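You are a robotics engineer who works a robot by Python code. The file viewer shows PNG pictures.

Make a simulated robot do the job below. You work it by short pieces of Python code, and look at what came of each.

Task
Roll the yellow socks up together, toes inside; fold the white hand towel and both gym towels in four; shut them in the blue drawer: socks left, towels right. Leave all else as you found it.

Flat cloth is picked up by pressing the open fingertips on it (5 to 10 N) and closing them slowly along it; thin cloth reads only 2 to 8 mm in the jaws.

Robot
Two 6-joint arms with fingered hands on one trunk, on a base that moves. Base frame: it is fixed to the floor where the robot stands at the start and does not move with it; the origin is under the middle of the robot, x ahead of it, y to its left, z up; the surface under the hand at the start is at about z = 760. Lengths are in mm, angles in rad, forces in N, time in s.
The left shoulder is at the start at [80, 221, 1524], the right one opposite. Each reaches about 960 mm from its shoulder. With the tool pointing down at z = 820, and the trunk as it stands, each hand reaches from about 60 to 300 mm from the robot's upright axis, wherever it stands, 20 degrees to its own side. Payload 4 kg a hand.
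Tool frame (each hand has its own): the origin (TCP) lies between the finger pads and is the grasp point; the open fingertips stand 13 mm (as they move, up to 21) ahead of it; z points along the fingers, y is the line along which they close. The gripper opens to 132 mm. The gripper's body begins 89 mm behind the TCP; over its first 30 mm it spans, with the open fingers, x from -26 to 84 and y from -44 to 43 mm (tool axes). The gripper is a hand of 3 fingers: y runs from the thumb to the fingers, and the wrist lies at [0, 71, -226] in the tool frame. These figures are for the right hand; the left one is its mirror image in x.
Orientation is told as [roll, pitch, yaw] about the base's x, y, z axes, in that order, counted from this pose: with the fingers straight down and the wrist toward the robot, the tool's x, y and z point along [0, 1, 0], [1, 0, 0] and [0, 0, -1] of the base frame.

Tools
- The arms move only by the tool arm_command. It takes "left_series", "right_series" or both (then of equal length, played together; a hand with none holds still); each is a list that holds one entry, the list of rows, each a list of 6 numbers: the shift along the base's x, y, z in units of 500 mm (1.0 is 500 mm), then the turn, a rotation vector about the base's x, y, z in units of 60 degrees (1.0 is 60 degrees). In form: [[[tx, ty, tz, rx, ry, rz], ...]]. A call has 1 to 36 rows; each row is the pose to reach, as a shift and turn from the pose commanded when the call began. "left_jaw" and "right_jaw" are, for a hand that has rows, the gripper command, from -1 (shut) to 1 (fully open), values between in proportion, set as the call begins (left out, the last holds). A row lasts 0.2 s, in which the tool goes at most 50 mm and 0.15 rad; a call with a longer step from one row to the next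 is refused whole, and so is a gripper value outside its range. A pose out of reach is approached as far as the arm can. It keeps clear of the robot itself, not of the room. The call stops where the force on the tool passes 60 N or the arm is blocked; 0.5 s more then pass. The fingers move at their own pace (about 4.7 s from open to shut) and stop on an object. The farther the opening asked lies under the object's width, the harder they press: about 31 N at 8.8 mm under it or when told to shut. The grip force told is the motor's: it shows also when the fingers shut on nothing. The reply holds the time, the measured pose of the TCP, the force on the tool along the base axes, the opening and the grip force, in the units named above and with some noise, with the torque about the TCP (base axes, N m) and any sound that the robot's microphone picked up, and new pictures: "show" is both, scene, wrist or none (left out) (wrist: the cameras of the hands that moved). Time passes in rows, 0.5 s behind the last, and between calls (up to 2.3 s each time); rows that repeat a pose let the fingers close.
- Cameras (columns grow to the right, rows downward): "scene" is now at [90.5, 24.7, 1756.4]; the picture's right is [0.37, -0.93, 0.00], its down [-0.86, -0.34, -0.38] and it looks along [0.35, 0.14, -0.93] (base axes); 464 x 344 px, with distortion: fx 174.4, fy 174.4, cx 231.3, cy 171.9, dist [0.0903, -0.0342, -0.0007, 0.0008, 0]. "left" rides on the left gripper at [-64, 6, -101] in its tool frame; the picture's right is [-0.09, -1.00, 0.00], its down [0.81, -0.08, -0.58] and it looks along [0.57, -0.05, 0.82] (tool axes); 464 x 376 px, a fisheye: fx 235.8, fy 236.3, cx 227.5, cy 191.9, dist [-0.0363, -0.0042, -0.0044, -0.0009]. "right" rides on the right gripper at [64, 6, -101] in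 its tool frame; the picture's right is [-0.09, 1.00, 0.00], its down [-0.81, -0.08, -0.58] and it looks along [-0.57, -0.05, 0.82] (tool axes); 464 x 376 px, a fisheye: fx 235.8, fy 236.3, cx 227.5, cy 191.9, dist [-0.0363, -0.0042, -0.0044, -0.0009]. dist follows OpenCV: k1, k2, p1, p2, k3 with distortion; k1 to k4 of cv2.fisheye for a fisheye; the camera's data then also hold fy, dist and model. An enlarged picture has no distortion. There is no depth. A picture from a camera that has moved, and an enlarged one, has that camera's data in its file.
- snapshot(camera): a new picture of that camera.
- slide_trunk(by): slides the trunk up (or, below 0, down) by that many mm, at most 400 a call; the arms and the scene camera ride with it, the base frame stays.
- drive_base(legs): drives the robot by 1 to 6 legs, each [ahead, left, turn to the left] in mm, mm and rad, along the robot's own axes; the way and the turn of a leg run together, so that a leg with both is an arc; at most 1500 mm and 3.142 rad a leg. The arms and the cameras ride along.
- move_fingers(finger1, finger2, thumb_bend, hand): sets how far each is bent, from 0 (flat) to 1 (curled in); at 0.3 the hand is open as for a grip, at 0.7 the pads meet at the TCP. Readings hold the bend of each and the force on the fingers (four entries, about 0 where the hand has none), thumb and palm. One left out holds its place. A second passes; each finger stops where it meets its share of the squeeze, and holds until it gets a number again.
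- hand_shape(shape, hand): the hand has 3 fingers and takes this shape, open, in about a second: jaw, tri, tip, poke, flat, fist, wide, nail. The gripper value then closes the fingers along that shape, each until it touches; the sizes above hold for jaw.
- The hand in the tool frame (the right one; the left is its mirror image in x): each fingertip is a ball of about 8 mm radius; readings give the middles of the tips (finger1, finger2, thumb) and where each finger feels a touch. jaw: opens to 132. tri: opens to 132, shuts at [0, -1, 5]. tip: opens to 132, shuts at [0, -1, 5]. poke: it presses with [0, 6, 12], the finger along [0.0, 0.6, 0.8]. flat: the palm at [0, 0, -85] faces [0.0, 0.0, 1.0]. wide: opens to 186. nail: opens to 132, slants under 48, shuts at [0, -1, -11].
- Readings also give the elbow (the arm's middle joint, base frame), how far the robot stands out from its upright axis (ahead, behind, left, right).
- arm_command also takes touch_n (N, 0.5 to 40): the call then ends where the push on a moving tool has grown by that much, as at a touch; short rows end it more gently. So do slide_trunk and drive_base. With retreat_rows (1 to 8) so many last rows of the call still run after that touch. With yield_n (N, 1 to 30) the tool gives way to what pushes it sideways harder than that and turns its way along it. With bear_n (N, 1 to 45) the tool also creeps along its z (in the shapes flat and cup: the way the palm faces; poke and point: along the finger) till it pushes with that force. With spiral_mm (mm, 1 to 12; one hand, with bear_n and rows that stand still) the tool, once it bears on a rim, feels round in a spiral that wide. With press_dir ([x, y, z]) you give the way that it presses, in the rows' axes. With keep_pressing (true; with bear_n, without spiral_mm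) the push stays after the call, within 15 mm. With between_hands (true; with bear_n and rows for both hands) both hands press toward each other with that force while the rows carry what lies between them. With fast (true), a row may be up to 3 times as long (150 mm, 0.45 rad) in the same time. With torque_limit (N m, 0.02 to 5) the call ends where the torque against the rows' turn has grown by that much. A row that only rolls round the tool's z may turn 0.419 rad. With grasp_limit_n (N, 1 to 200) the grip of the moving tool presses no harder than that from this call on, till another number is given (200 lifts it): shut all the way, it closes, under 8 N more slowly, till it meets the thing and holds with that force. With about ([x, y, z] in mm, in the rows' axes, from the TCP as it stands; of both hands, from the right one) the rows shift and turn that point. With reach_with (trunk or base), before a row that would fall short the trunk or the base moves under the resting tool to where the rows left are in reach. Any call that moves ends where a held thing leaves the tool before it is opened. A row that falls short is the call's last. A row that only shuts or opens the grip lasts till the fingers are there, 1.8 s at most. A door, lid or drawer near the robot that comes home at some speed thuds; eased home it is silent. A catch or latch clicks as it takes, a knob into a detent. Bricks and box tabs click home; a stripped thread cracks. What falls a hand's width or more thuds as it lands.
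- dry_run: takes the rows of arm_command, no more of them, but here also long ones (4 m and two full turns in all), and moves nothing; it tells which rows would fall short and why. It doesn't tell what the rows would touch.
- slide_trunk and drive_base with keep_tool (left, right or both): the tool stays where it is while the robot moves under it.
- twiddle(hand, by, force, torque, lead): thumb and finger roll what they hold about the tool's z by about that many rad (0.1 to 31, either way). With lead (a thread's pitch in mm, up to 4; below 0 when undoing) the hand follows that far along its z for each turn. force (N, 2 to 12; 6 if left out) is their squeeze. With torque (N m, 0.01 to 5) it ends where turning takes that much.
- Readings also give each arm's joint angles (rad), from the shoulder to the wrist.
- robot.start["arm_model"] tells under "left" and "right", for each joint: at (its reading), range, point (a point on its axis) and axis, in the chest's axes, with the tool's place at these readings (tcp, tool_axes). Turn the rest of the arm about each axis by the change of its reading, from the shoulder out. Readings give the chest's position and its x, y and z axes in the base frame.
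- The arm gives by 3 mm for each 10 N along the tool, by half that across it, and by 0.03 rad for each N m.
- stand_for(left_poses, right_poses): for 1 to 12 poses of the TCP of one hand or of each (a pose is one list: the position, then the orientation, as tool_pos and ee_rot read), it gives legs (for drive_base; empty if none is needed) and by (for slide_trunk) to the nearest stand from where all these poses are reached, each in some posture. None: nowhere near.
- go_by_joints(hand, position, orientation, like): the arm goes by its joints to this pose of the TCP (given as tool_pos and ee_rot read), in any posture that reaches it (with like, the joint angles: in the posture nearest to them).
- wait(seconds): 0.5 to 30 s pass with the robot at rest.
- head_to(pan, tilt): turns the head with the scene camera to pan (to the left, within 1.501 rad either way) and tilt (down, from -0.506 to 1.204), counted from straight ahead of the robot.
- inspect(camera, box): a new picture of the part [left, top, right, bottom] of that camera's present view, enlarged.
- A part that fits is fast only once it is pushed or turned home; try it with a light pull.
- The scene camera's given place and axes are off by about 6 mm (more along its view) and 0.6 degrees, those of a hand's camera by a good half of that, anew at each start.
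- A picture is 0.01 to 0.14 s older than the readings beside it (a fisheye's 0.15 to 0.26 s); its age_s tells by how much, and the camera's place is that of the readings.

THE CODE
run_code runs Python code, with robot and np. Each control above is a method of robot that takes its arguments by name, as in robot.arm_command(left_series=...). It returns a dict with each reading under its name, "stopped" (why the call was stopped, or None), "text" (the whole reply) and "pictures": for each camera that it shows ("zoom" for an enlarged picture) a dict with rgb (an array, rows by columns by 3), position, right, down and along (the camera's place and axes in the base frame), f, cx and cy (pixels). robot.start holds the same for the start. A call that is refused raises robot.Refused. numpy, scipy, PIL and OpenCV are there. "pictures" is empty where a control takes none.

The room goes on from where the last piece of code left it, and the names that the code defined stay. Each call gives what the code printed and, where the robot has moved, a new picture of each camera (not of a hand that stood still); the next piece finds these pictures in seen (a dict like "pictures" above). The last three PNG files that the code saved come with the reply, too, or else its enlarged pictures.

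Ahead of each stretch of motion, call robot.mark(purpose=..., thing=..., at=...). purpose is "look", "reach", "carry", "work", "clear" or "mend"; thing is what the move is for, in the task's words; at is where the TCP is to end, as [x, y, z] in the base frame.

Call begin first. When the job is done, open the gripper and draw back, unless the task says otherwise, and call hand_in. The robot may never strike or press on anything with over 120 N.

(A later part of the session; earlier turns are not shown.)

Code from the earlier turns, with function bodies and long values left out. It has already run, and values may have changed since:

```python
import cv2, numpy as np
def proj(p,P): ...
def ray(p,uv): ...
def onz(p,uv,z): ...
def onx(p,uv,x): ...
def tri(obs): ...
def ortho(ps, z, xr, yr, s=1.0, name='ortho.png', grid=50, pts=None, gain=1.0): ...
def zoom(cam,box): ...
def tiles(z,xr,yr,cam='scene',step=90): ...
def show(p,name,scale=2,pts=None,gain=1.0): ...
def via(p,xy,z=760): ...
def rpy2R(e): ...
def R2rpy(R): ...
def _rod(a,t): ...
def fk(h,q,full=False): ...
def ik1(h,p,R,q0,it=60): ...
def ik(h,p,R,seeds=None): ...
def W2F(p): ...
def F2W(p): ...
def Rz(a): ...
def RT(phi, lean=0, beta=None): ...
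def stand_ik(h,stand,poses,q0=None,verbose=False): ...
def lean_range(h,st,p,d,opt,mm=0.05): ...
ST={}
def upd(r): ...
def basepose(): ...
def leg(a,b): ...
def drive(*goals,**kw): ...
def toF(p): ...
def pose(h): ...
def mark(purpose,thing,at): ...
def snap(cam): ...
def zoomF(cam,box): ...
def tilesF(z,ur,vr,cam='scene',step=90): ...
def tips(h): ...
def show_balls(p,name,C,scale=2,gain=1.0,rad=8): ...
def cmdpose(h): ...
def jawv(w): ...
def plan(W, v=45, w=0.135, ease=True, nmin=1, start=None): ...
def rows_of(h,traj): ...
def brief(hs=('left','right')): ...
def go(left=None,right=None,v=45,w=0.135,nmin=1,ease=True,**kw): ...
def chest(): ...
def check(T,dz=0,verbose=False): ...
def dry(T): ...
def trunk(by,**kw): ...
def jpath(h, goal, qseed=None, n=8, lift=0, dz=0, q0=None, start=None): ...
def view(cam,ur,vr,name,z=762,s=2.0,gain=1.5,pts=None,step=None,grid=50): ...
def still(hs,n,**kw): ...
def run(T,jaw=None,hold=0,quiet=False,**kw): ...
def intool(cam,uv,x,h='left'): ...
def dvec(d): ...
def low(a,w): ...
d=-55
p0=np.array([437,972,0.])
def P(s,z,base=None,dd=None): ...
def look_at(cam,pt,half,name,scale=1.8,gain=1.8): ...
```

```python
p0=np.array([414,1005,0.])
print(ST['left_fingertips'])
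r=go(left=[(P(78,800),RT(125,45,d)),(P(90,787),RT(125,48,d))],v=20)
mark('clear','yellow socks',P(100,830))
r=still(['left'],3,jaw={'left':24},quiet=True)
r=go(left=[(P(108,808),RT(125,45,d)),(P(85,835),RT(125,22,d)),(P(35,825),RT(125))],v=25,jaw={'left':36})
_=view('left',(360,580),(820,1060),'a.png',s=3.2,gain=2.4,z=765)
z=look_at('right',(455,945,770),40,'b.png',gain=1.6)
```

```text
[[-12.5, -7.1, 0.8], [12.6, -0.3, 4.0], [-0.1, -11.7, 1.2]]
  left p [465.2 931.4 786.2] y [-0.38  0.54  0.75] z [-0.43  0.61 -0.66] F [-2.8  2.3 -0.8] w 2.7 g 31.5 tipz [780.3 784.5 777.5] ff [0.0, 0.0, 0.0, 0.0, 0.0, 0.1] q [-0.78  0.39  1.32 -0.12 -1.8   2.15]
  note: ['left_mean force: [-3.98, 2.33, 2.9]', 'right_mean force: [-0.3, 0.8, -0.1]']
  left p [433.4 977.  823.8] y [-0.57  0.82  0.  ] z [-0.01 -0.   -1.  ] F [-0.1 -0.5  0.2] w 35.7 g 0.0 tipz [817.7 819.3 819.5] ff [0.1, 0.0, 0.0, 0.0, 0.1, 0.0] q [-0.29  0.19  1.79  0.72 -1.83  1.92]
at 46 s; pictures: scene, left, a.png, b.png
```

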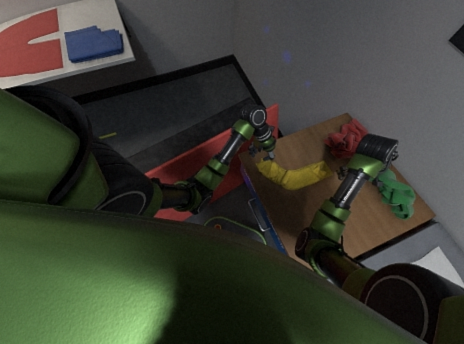

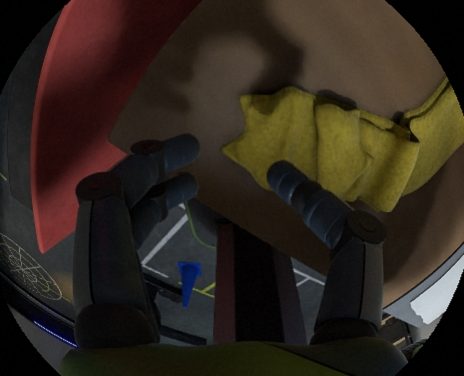

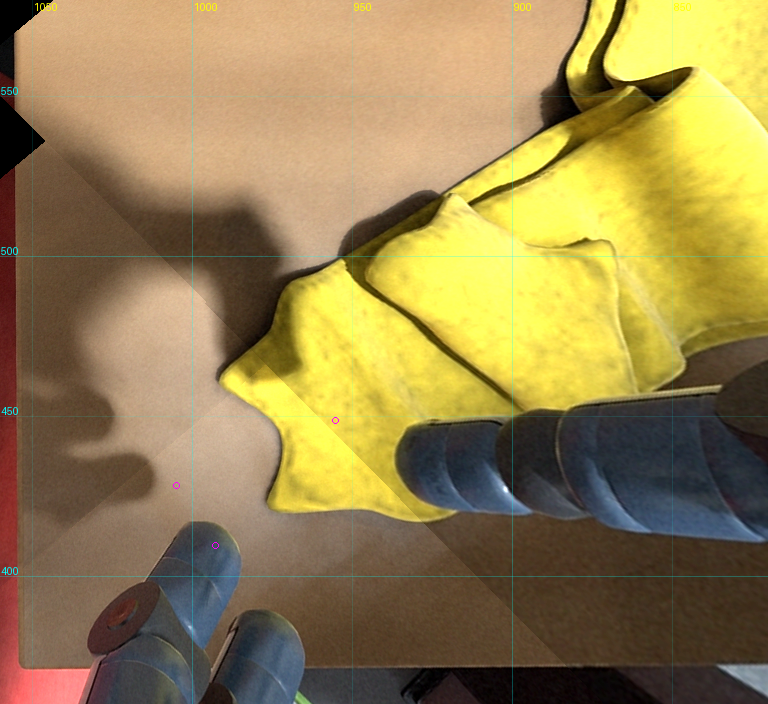

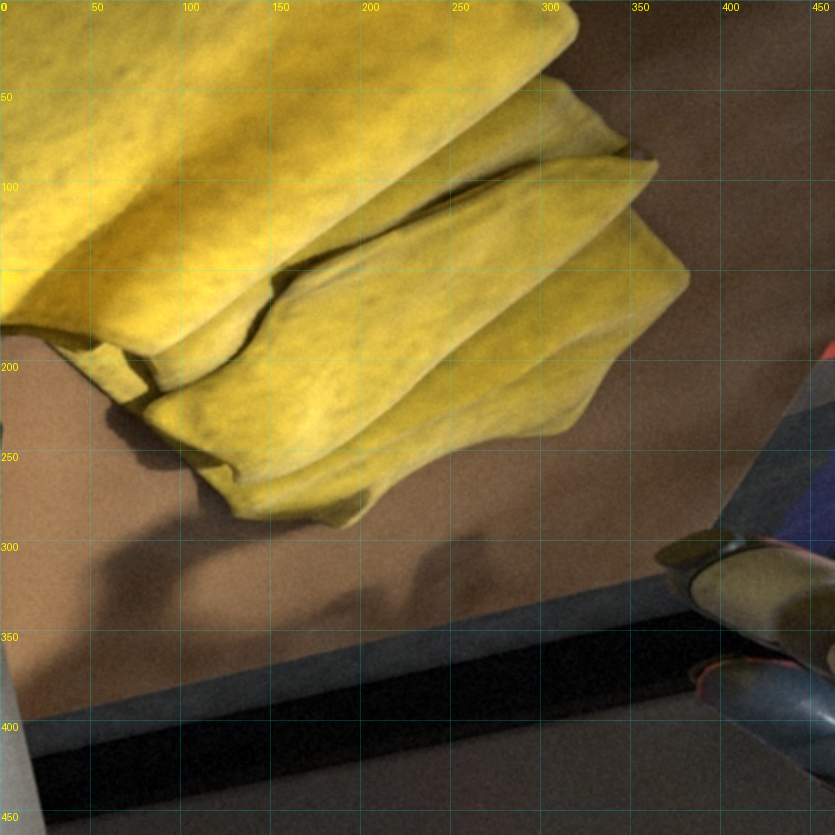

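```python
_=view('scene',(380,780),(720,1050),'a.png',s=2.2,gain=1.5,step=50)
_=view('right',(400,760),(720,1020),'b.png',s=2.2,z=765,step=120,gain=1.3)
z=look_at('left',(545,850,770),55,'c.png',gain=2)
```

```text
at 46 s; pictures: a.png, b.png, c.png
```

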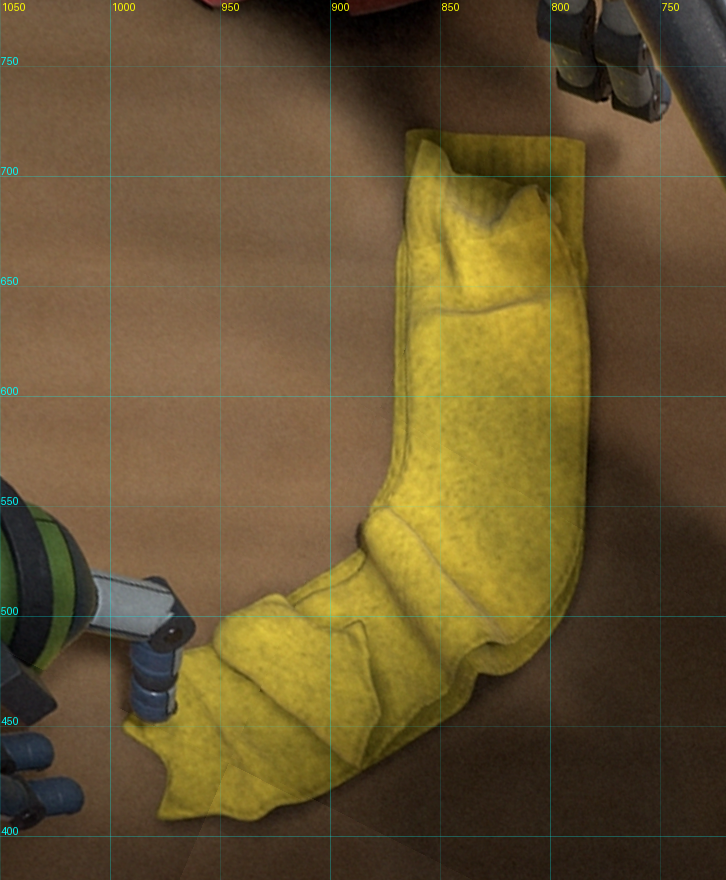

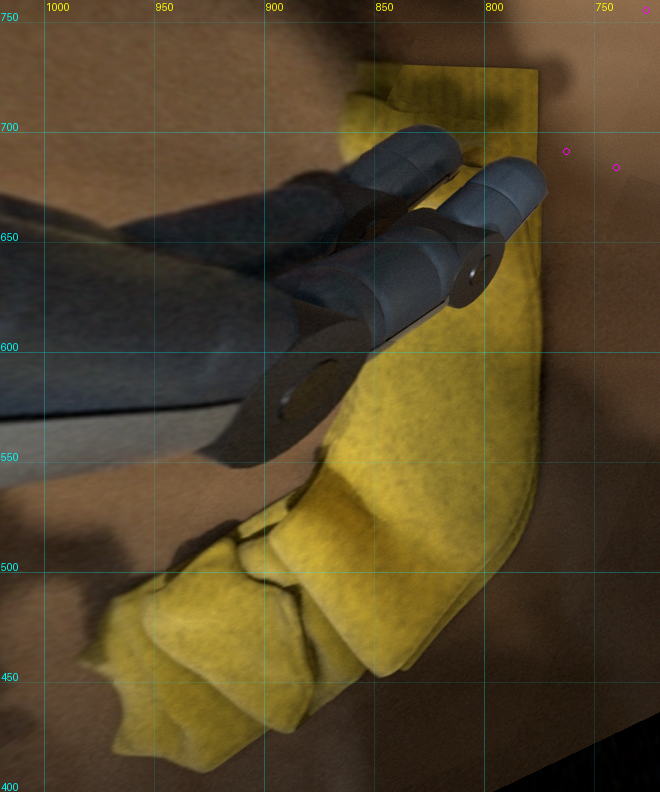

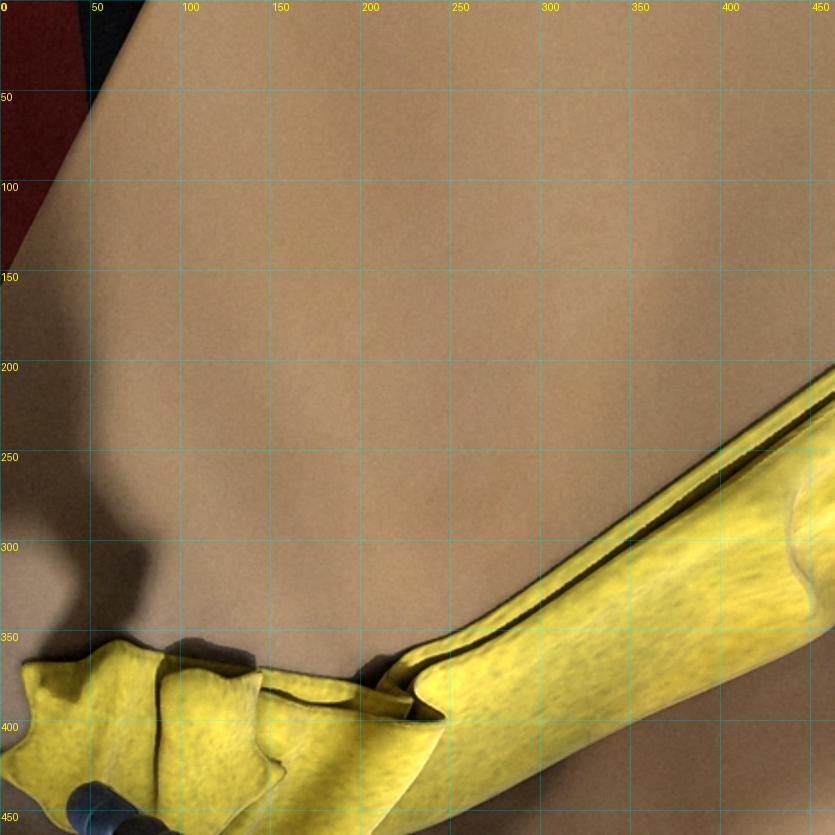

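```python
d=-58; p0=np.array([458,949.5,0.])
mark('reach','yellow socks',P(0,776))
r=go(left=[(P(-4,800),RT(d+180)),(P(0,781),RT(d+180))],v=20,jaw={'left':28},quiet=True)
r=still(['left'],5,bear_n=7)
show(snap('left'),'a.png',1.6,gain=2.2)
mark('work','yellow socks',P(-28,790))
r=still(['left'],7,bear_n=7,jaw={'left':0},grasp_limit_n=16)
print(ST['left_fingertips'])
r=go(left=[(P(-8,783),None),(P(-28,788),None)],v=15)
show(zoomF('left',[120,40,440,280]),'b.png',1.8,gain=2.2)
_=view('scene',(380,780),(720,1050),'c.png',s=2.2,gain=1.5,step=50)
```

```text
note: ['left_mean force: [-0.85, -0.23, 4.58]', 'right_mean force: [-0.35, 1.53, -0.16]']
  left p [457.2 949.8 775.6] y [-0.53  0.85  0.  ] z [-0.  0. -1.] F [-1.  -0.3  7.4] w 27.5 g 0.1 tipz [771.  771.  771.2] ff [0.1, 0.0, 0.0, 0.1, 0.1, 0.0] q [-0.36  0.19  1.64  0.7  -1.69  1.84]
  note: ['left_mean force: [-0.22, -0.13, 6.32]', 'right_mean force: [-0.32, 1.5, -0.18]']
  left p [458.  949.8 775.8] y [-0.53  0.85  0.  ] z [-0. -0. -1.] F [-0.9 -0.   7.9] w 0.0 g 16.2 tipz [770.7 771.2 771.6] ff [0.0, 0.0, 0.0, 0.0, 0.0, 0.0] q [-0.36  0.19  1.64  0.7  -1.69  1.84]
[[-12.1, 5.0, 5.1], [12.5, 4.5, 4.6], [-0.1, -8.0, 4.2]]
  left p [442.3 972.8 787.2] y [-0.53  0.85  0.  ] z [-0. -0. -1.] F [ 0.2 -0.  -0.4] w 0.0 g 15.9 tipz [782.  782.7 783. ] ff [0.0, 0.1, 0.1, 0.0, 0.1, 0.0] q [-0.3   0.19  1.68  0.71 -1.76  1.82]
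at 58 s; pictures: scene, left, a.png, b.png, c.png
```

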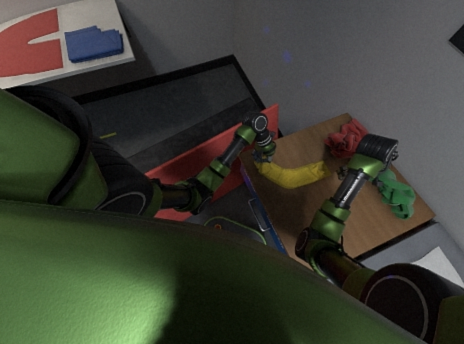

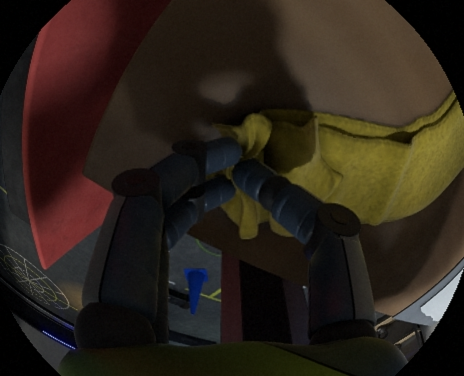

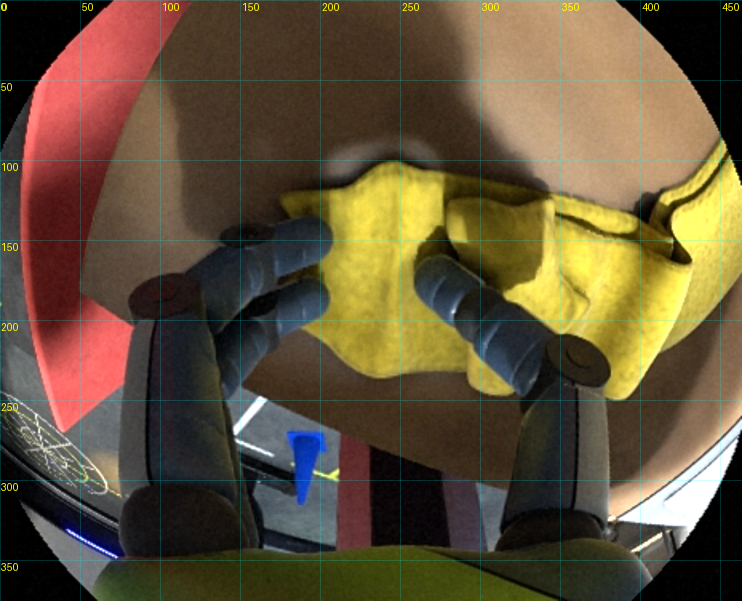

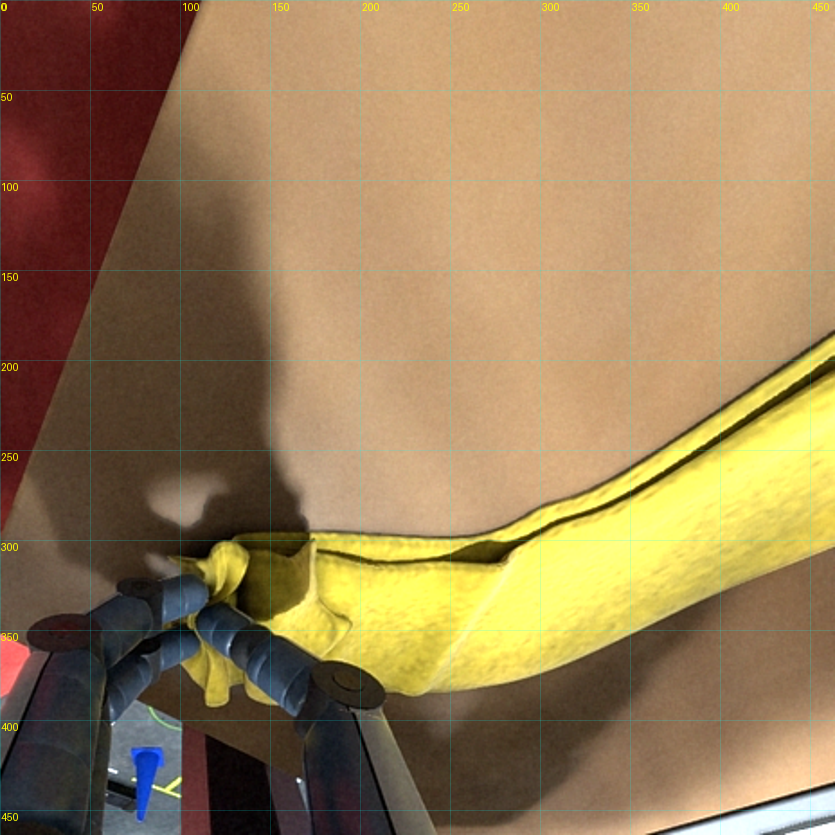

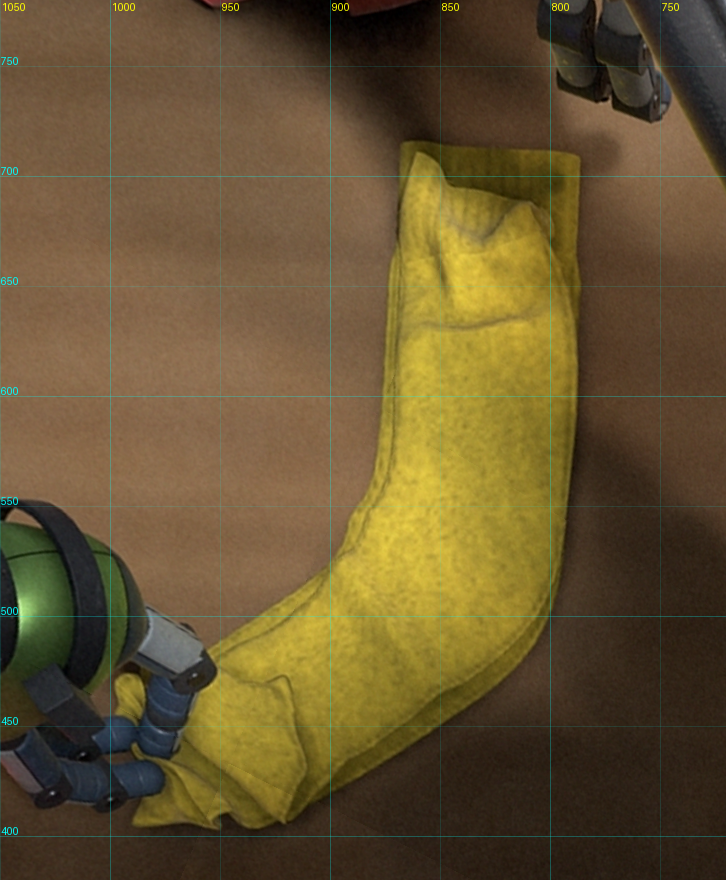

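```python
p0=np.array([442,973,0.]); d=-57
r=go(left=[(P(8,805),RT(d+180,10,d)),(P(42,822),RT(d+180,28,d))],v=18)
show(snap('left'),'a.png',2,gain=2.2)
z=look_at('right',P(45,790),42,'b.png',gain=1.6)
```

```text
left p [463.9 937.6 821.1] y [-0.48  0.74  0.47] z [-0.26  0.39 -0.88] F [-1.6  2.1 -1. ] w 0.0 g 16.0 tipz [818.9 819.2 813.6] ff [0.0, 0.1, 0.0, 0.0, 0.1, 0.0] q [-0.63  0.3   1.64  0.2  -1.86  2.05]
at 62 s; pictures: scene, left, a.png, b.png
```

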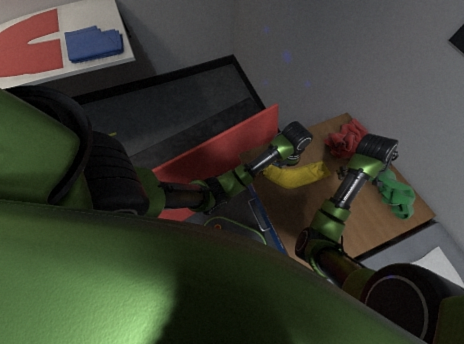

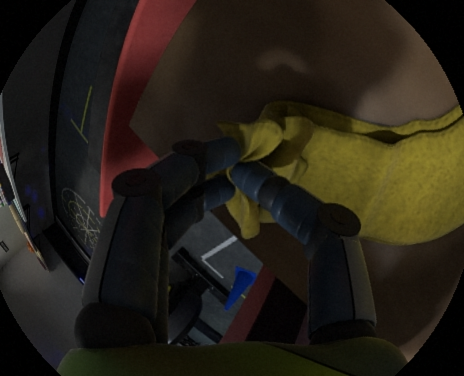

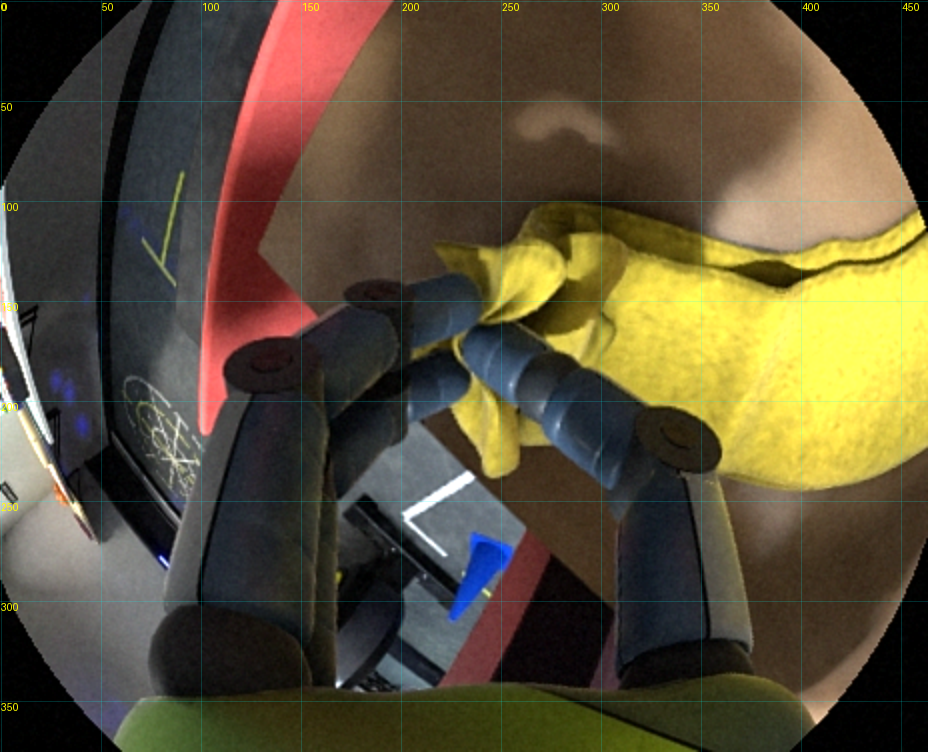

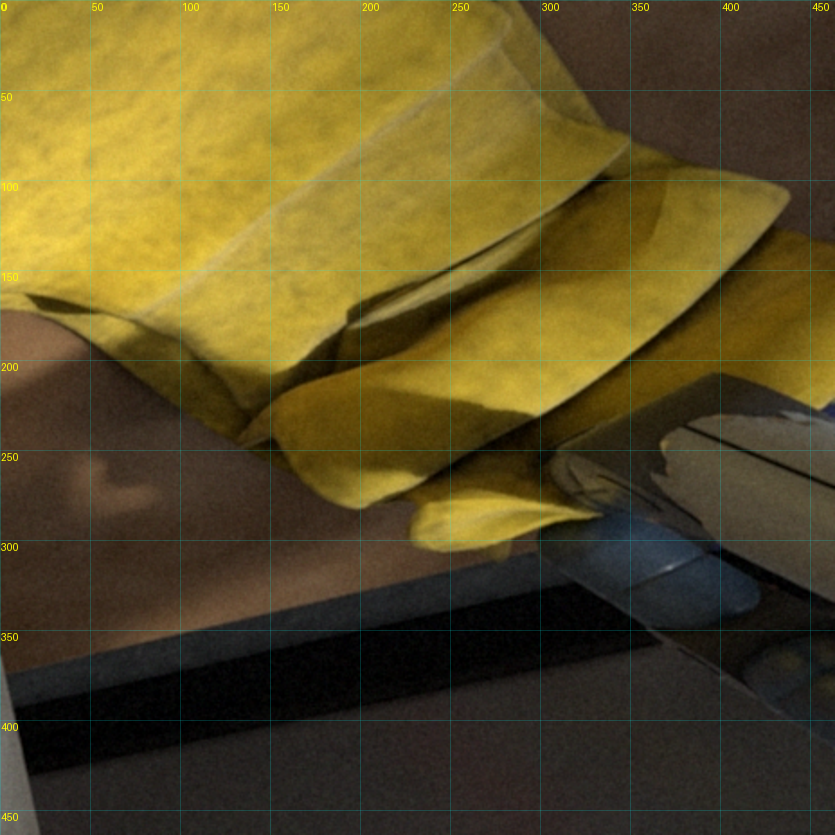

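```python
def release_out(h,d,w1,after,v=25,wnext=None):
    # open to w1 while the hand shifts so that the thumb stays put, then leave along the fingers
    p,R=cmdpose(h); w0=ST[h+'_gripper_width']; sh=R[:,1]*(w1-w0)/2
    n=max(2,int(np.ceil((w1-w0)/28/0.2)))
    run({h:[(p+sh*(i+1)/n,R) for i in range(n)]},jaw={h:w1},quiet=True)
    p,R=cmdpose(h)
    return go(**{h:[(p-R[:,2]*22+[0,0,4],R)]+after},v=v,jaw={h:wnext} if wnext else None)
r=go(left=[(P(78,812),RT(d+180,40,d)),(P(100,795),RT(d+180,45,d))],v=18)
show(snap('left'),'c.png',1.6,gain=2.2)
mark('clear','yellow socks',P(70,835))
r=release_out('left',d,20,[(P(105,842),RT(d+180,22,d)),(P(62,832),RT(d+180))],wnext=40)
_=view('left',(380,620),(780,1020),'a.png',s=3.2,gain=2.4,z=770)
z=look_at('right',P(80,775),42,'b.png',gain=1.4)
```

```text
left p [495.4 889.1 794. ] y [-0.38  0.59  0.71] z [-0.39  0.6  -0.7 ] F [-2.6  2.3 -0.7] w 0.0 g 16.1 tipz [794.  794.  785.4] ff [0.1, 0.0, 0.0, 0.0, 0.1, 0.0] q [-0.84  0.46  1.26 -0.08 -1.78  2.19]
  left p [475.6 920.9 831. ] y [-0.54  0.84  0.  ] z [-0.  0. -1.] F [-0.2 -0.2  0.2] w 40.6 g 0.0 tipz [826.2 826.  826.8] ff [0.1, 0.1, 0.0, 0.0, 0.0, 0.1] q [-0.44  0.23  1.75  0.69 -1.75  2.  ]
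at 67 s; pictures: scene, left, c.png, a.png, b.png
```

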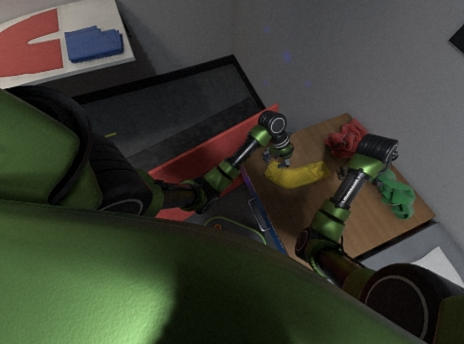

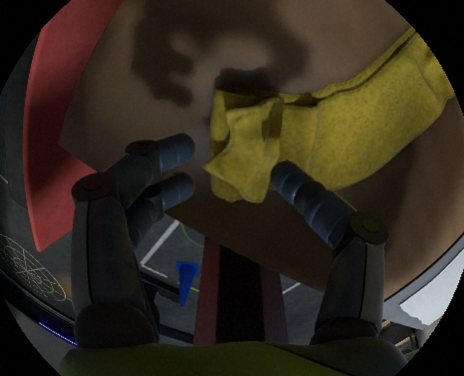

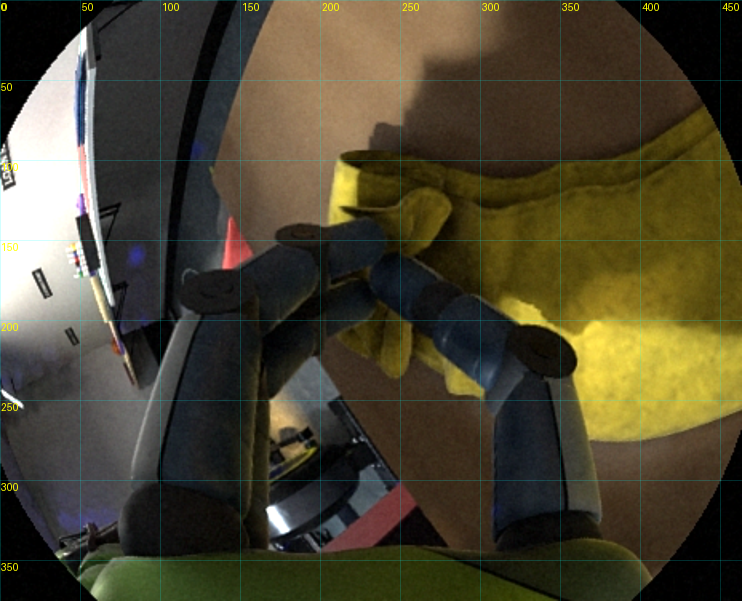

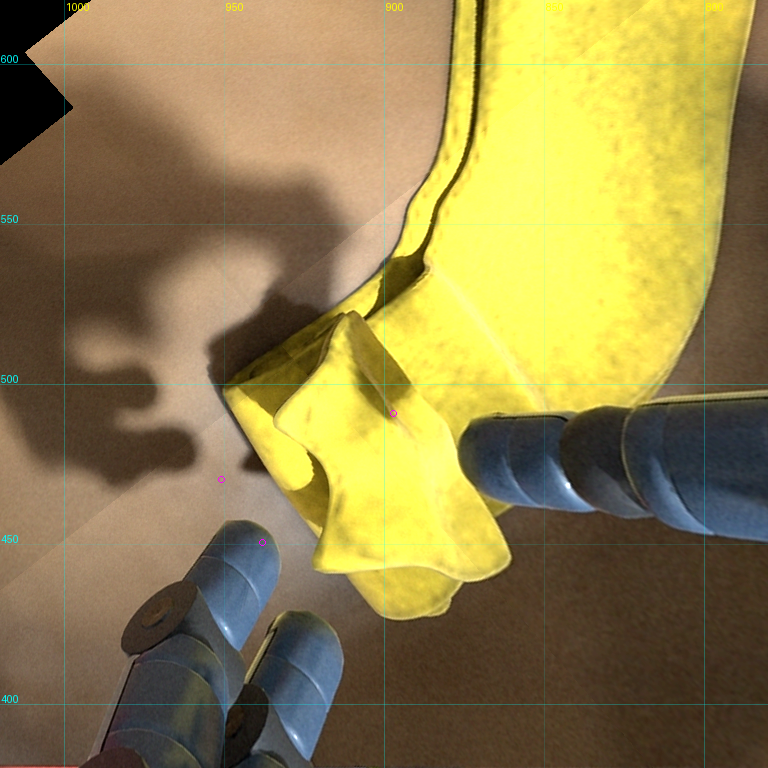

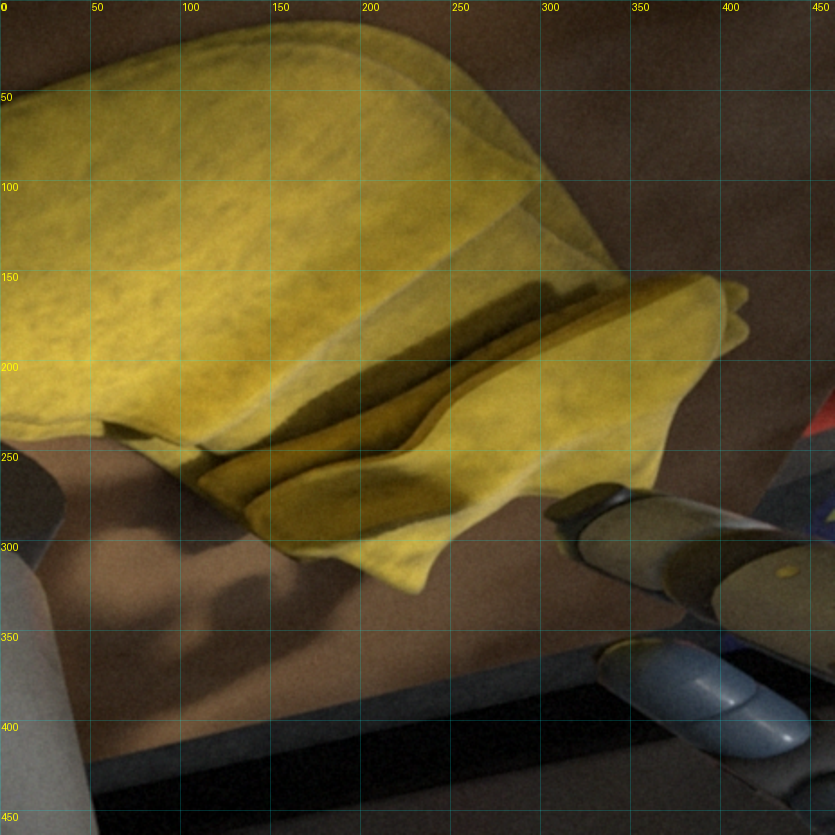

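```python
def tcp_from_fing(tip,R,w): return np.array(tip,float)-R@np.array([0,w/2+8,5.])
def tcp_from_thumb(tip,R,w): return np.array(tip,float)-R@np.array([0,-(w/2+8),4.])
d=-53.5; p0=np.array([463,924,0.])   # middle of the bundle's rear edge
Rg=RT(d+180,-40,d)
W={'left':[(tcp_from_fing(P(-24,790),Rg,44),RT(d+180,-32,d)),(tcp_from_fing(P(-12,770),Rg,44),Rg)]}
T=plan(W,v=20); check(T)
mark('reach','yellow socks',W['left'][-1][0])
r=run(T,jaw={'left':44})
show(snap('left'),'a.png',2,gain=2.2)
z=look_at('right',P(20,775),42,'b.png',gain=1.4)
z=look_at('scene',P(20,775),25,'c.png',gain=1.6)
```

```text
check left rows 7 margin 0.27 at 0 err 0.000 maxdq 0.13 q end [-0.14  0.12  1.5   1.4  -1.59  1.61]
  left p [466.8 918.  792.1] y [-0.46  0.62 -0.64] z [ 0.38 -0.51 -0.77] F [ 0.5 -3.   0.3] w 44.2 g 0.0 tipz [769.1 769.1 809.1] ff [0.0, 0.0, 0.0, 0.1, 0.1, 0.1] q [-0.14  0.11  1.52  1.4  -1.59  1.62]
at 69 s; pictures: scene, left, a.png, b.png, c.png
```

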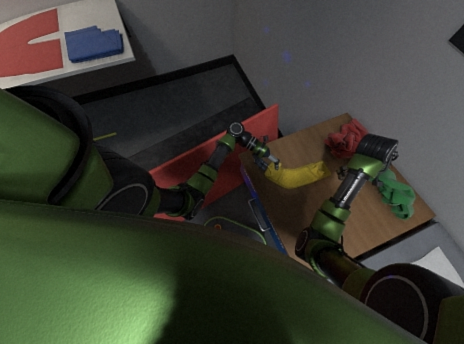

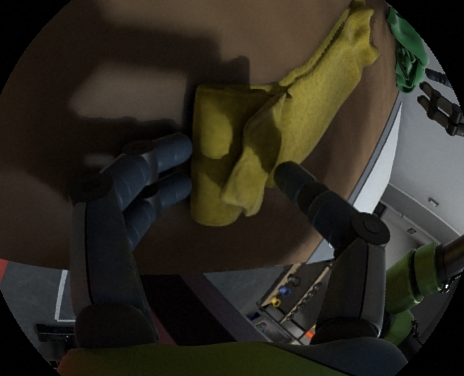

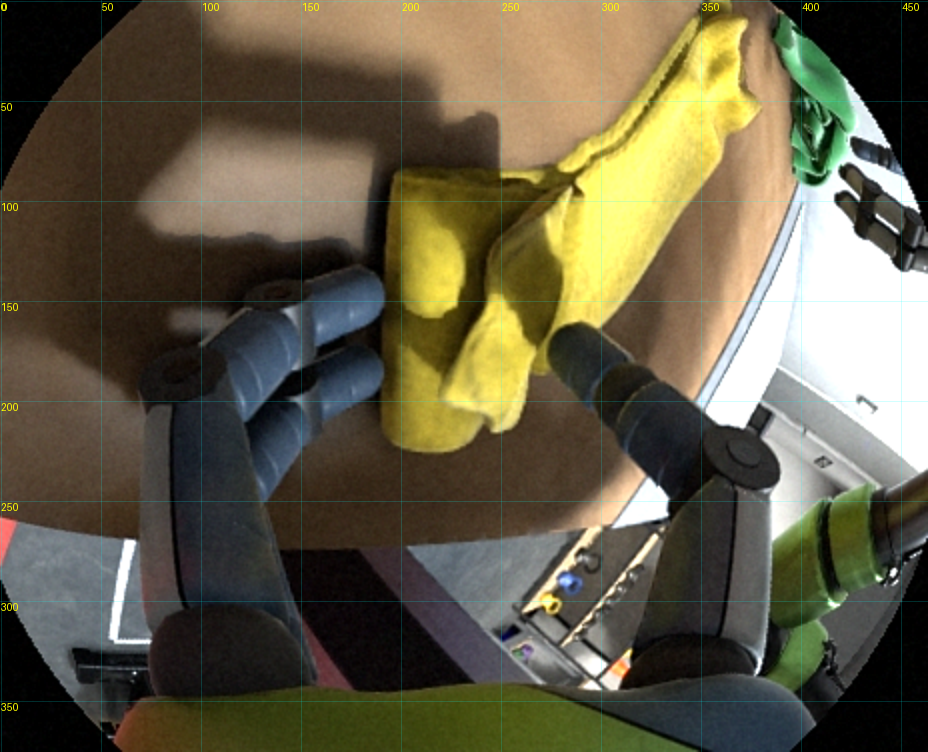

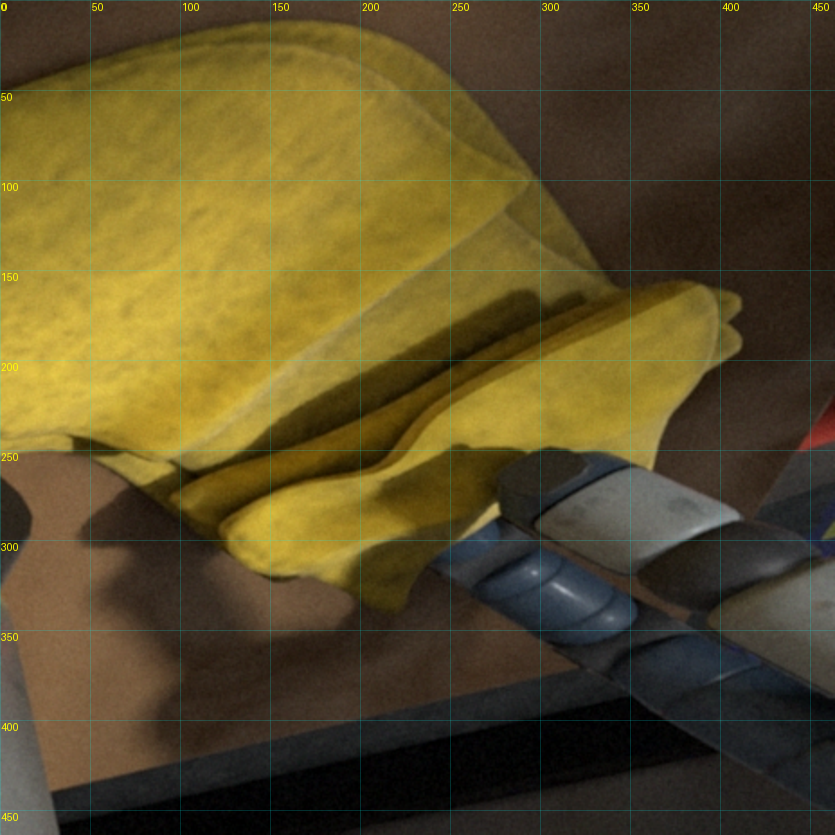

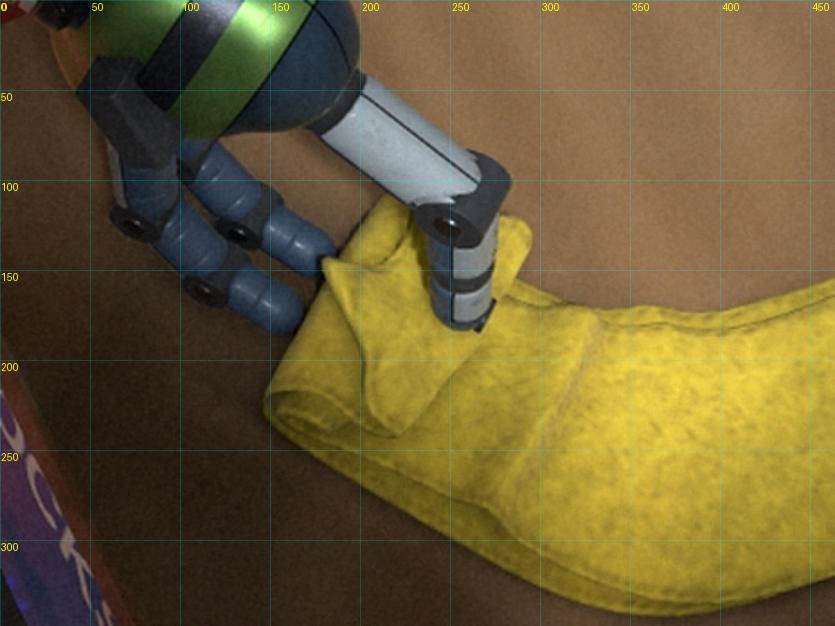

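```python
mark('work','yellow socks',P(75,805))
traj=[(tcp_from_fing(P(-12+18*t,770.5),Rg,44-36*t),Rg) for t in np.linspace(0,1,8)[1:]]
r=run({'left':traj},jaw={'left':0},hold=2,grasp_limit_n=12)
print(ST['left_fingertips'])
show(snap('left'),'a.png',2,gain=2.2)
z=look_at('right',P(20,775),42,'b.png',gain=1.4)
z=look_at('scene',P(20,775),25,'c.png',gain=1.6)
```

```text
note: ['left_mean force: [0.71, -2.73, 1.75]', 'right_mean force: [0.07, 1.13, -0.17]']
  left p [469.3 914.4 781.3] y [-0.46  0.62 -0.64] z [ 0.38 -0.51 -0.77] F [ 0.  -3.1  1.7] w 0.0 g 2.8 tipz [770.4 771.1 786.6] ff [0.1, 0.0, 0.0, 0.1, 0.1, 0.0] q [-0.16  0.11  1.48  1.39 -1.57  1.59]
[[-11.3, 8.8, 6.9], [11.7, 7.7, 6.9], [-0.1, -15.2, 5.8]]
at 74 s; pictures: scene, left, a.png, b.png, c.png
```

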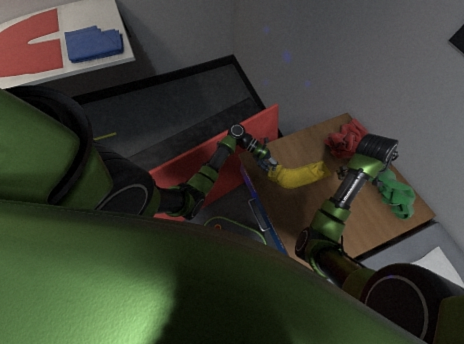

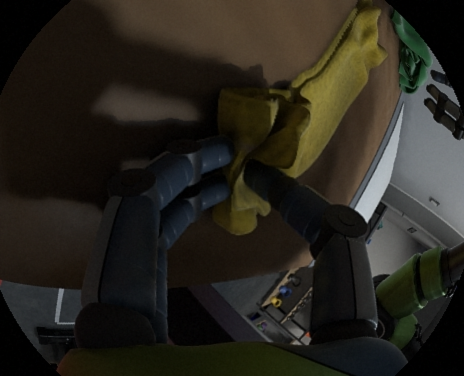

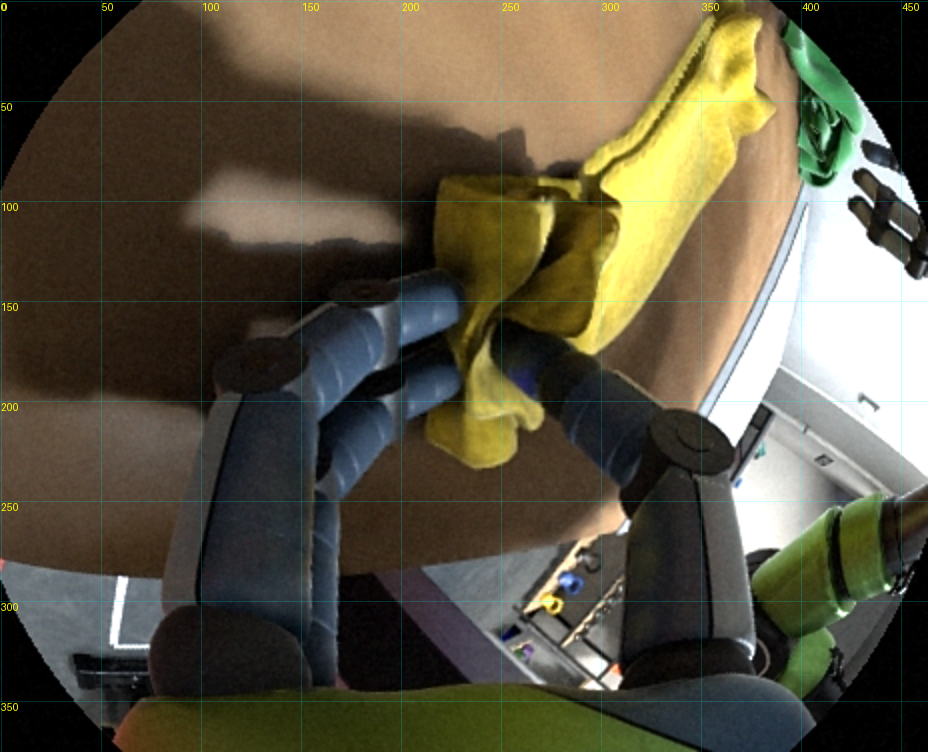

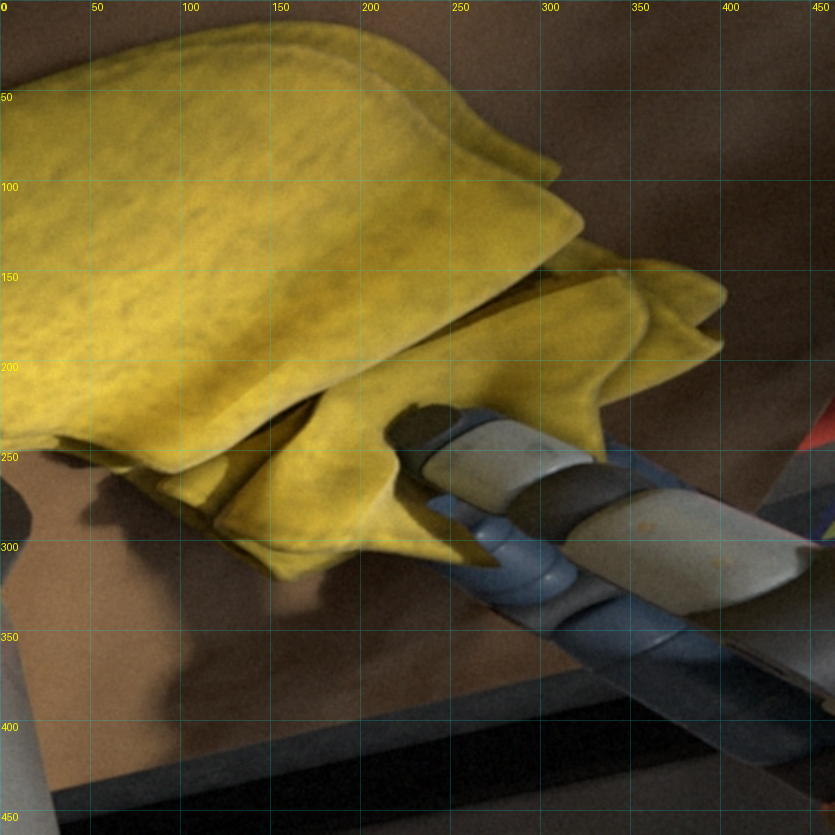

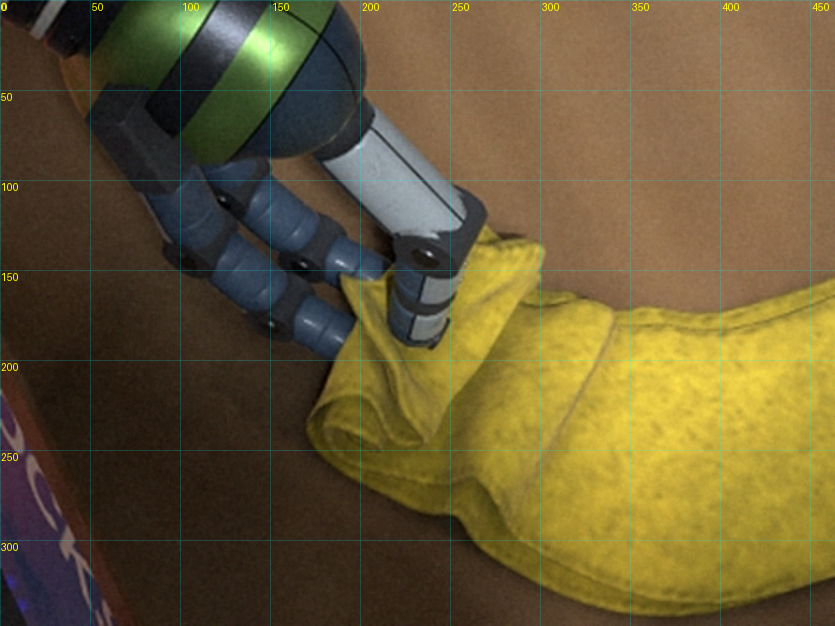

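```python
W={'left':[(P(6,797),RT(d+180,-18,d)),(P(22,812),RT(d+183,20,d+3)),((492,884,811),RT(137,45,-43)),((506,870,801),RT(139,60,-41))],
   'right':[((712,680,865),None),((705,620,870),None),((700,600,870),None),((700,600,870),None)]}
T=plan(W,v=30,w=0.12); check(T); dry(T)
r=run(T)
show(snap('left'),'a.png',2,gain=2.2)
z=look_at('right',(500,880,785),42,'b.png',gain=1.4)
z=look_at('scene',(500,880,785),25,'c.png',gain=1.6)
```

```text
check left rows 16 margin 0.21 at 12 err 0.000 maxdq 0.25 q end [-0.88  0.76  0.67 -0.2  -1.7   2.52]
 check right rows 16 margin 0.35 at 0 err 0.000 maxdq 0.05 q end [ 0.44 -0.04  2.21 -0.43 -1.59 -2.58]
 dry: every row is in reach
left fingertips at the last pose, as now bent (base frame): [[328.0, 965.0, 804.0], [316.0, 945.0, 804.0], [332.0, 949.0, 786.0]]
right fingertips at the last pose, as now bent (base frame): [[537.0, 716.0, 864.0], [541.0, 740.0, 864.0], [610.0, 717.0, 865.0]]
  left p [505.5 869.8 799.8] y [-0.37  0.33  0.87] z [-0.65  0.57 -0.5 ] F [-3.4  1.9 -1.5] w 0.0 g 11.9 tipz [804.  803.  788.7] ff [0.0, 0.1, 0.0, 0.1, 0.1, 0.0] q [-0.89  0.74  0.69 -0.2  -1.72  2.52]
  right p [701.6 599.3 868.6] y [-0.94  0.34 -0.  ] z [ 0.  0. -1.] F [-0.1  0.4 -0.4] w 55.4 g 0.1 tipz [863.  863.4 864.4] ff [0.0, 0.0, 0.1, 0.1, 0.0, 0.0] q [ 0.44 -0.04  2.22 -0.42 -1.59 -2.58]
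at 84 s; pictures: scene, right, left, a.png, b.png, c.png
```

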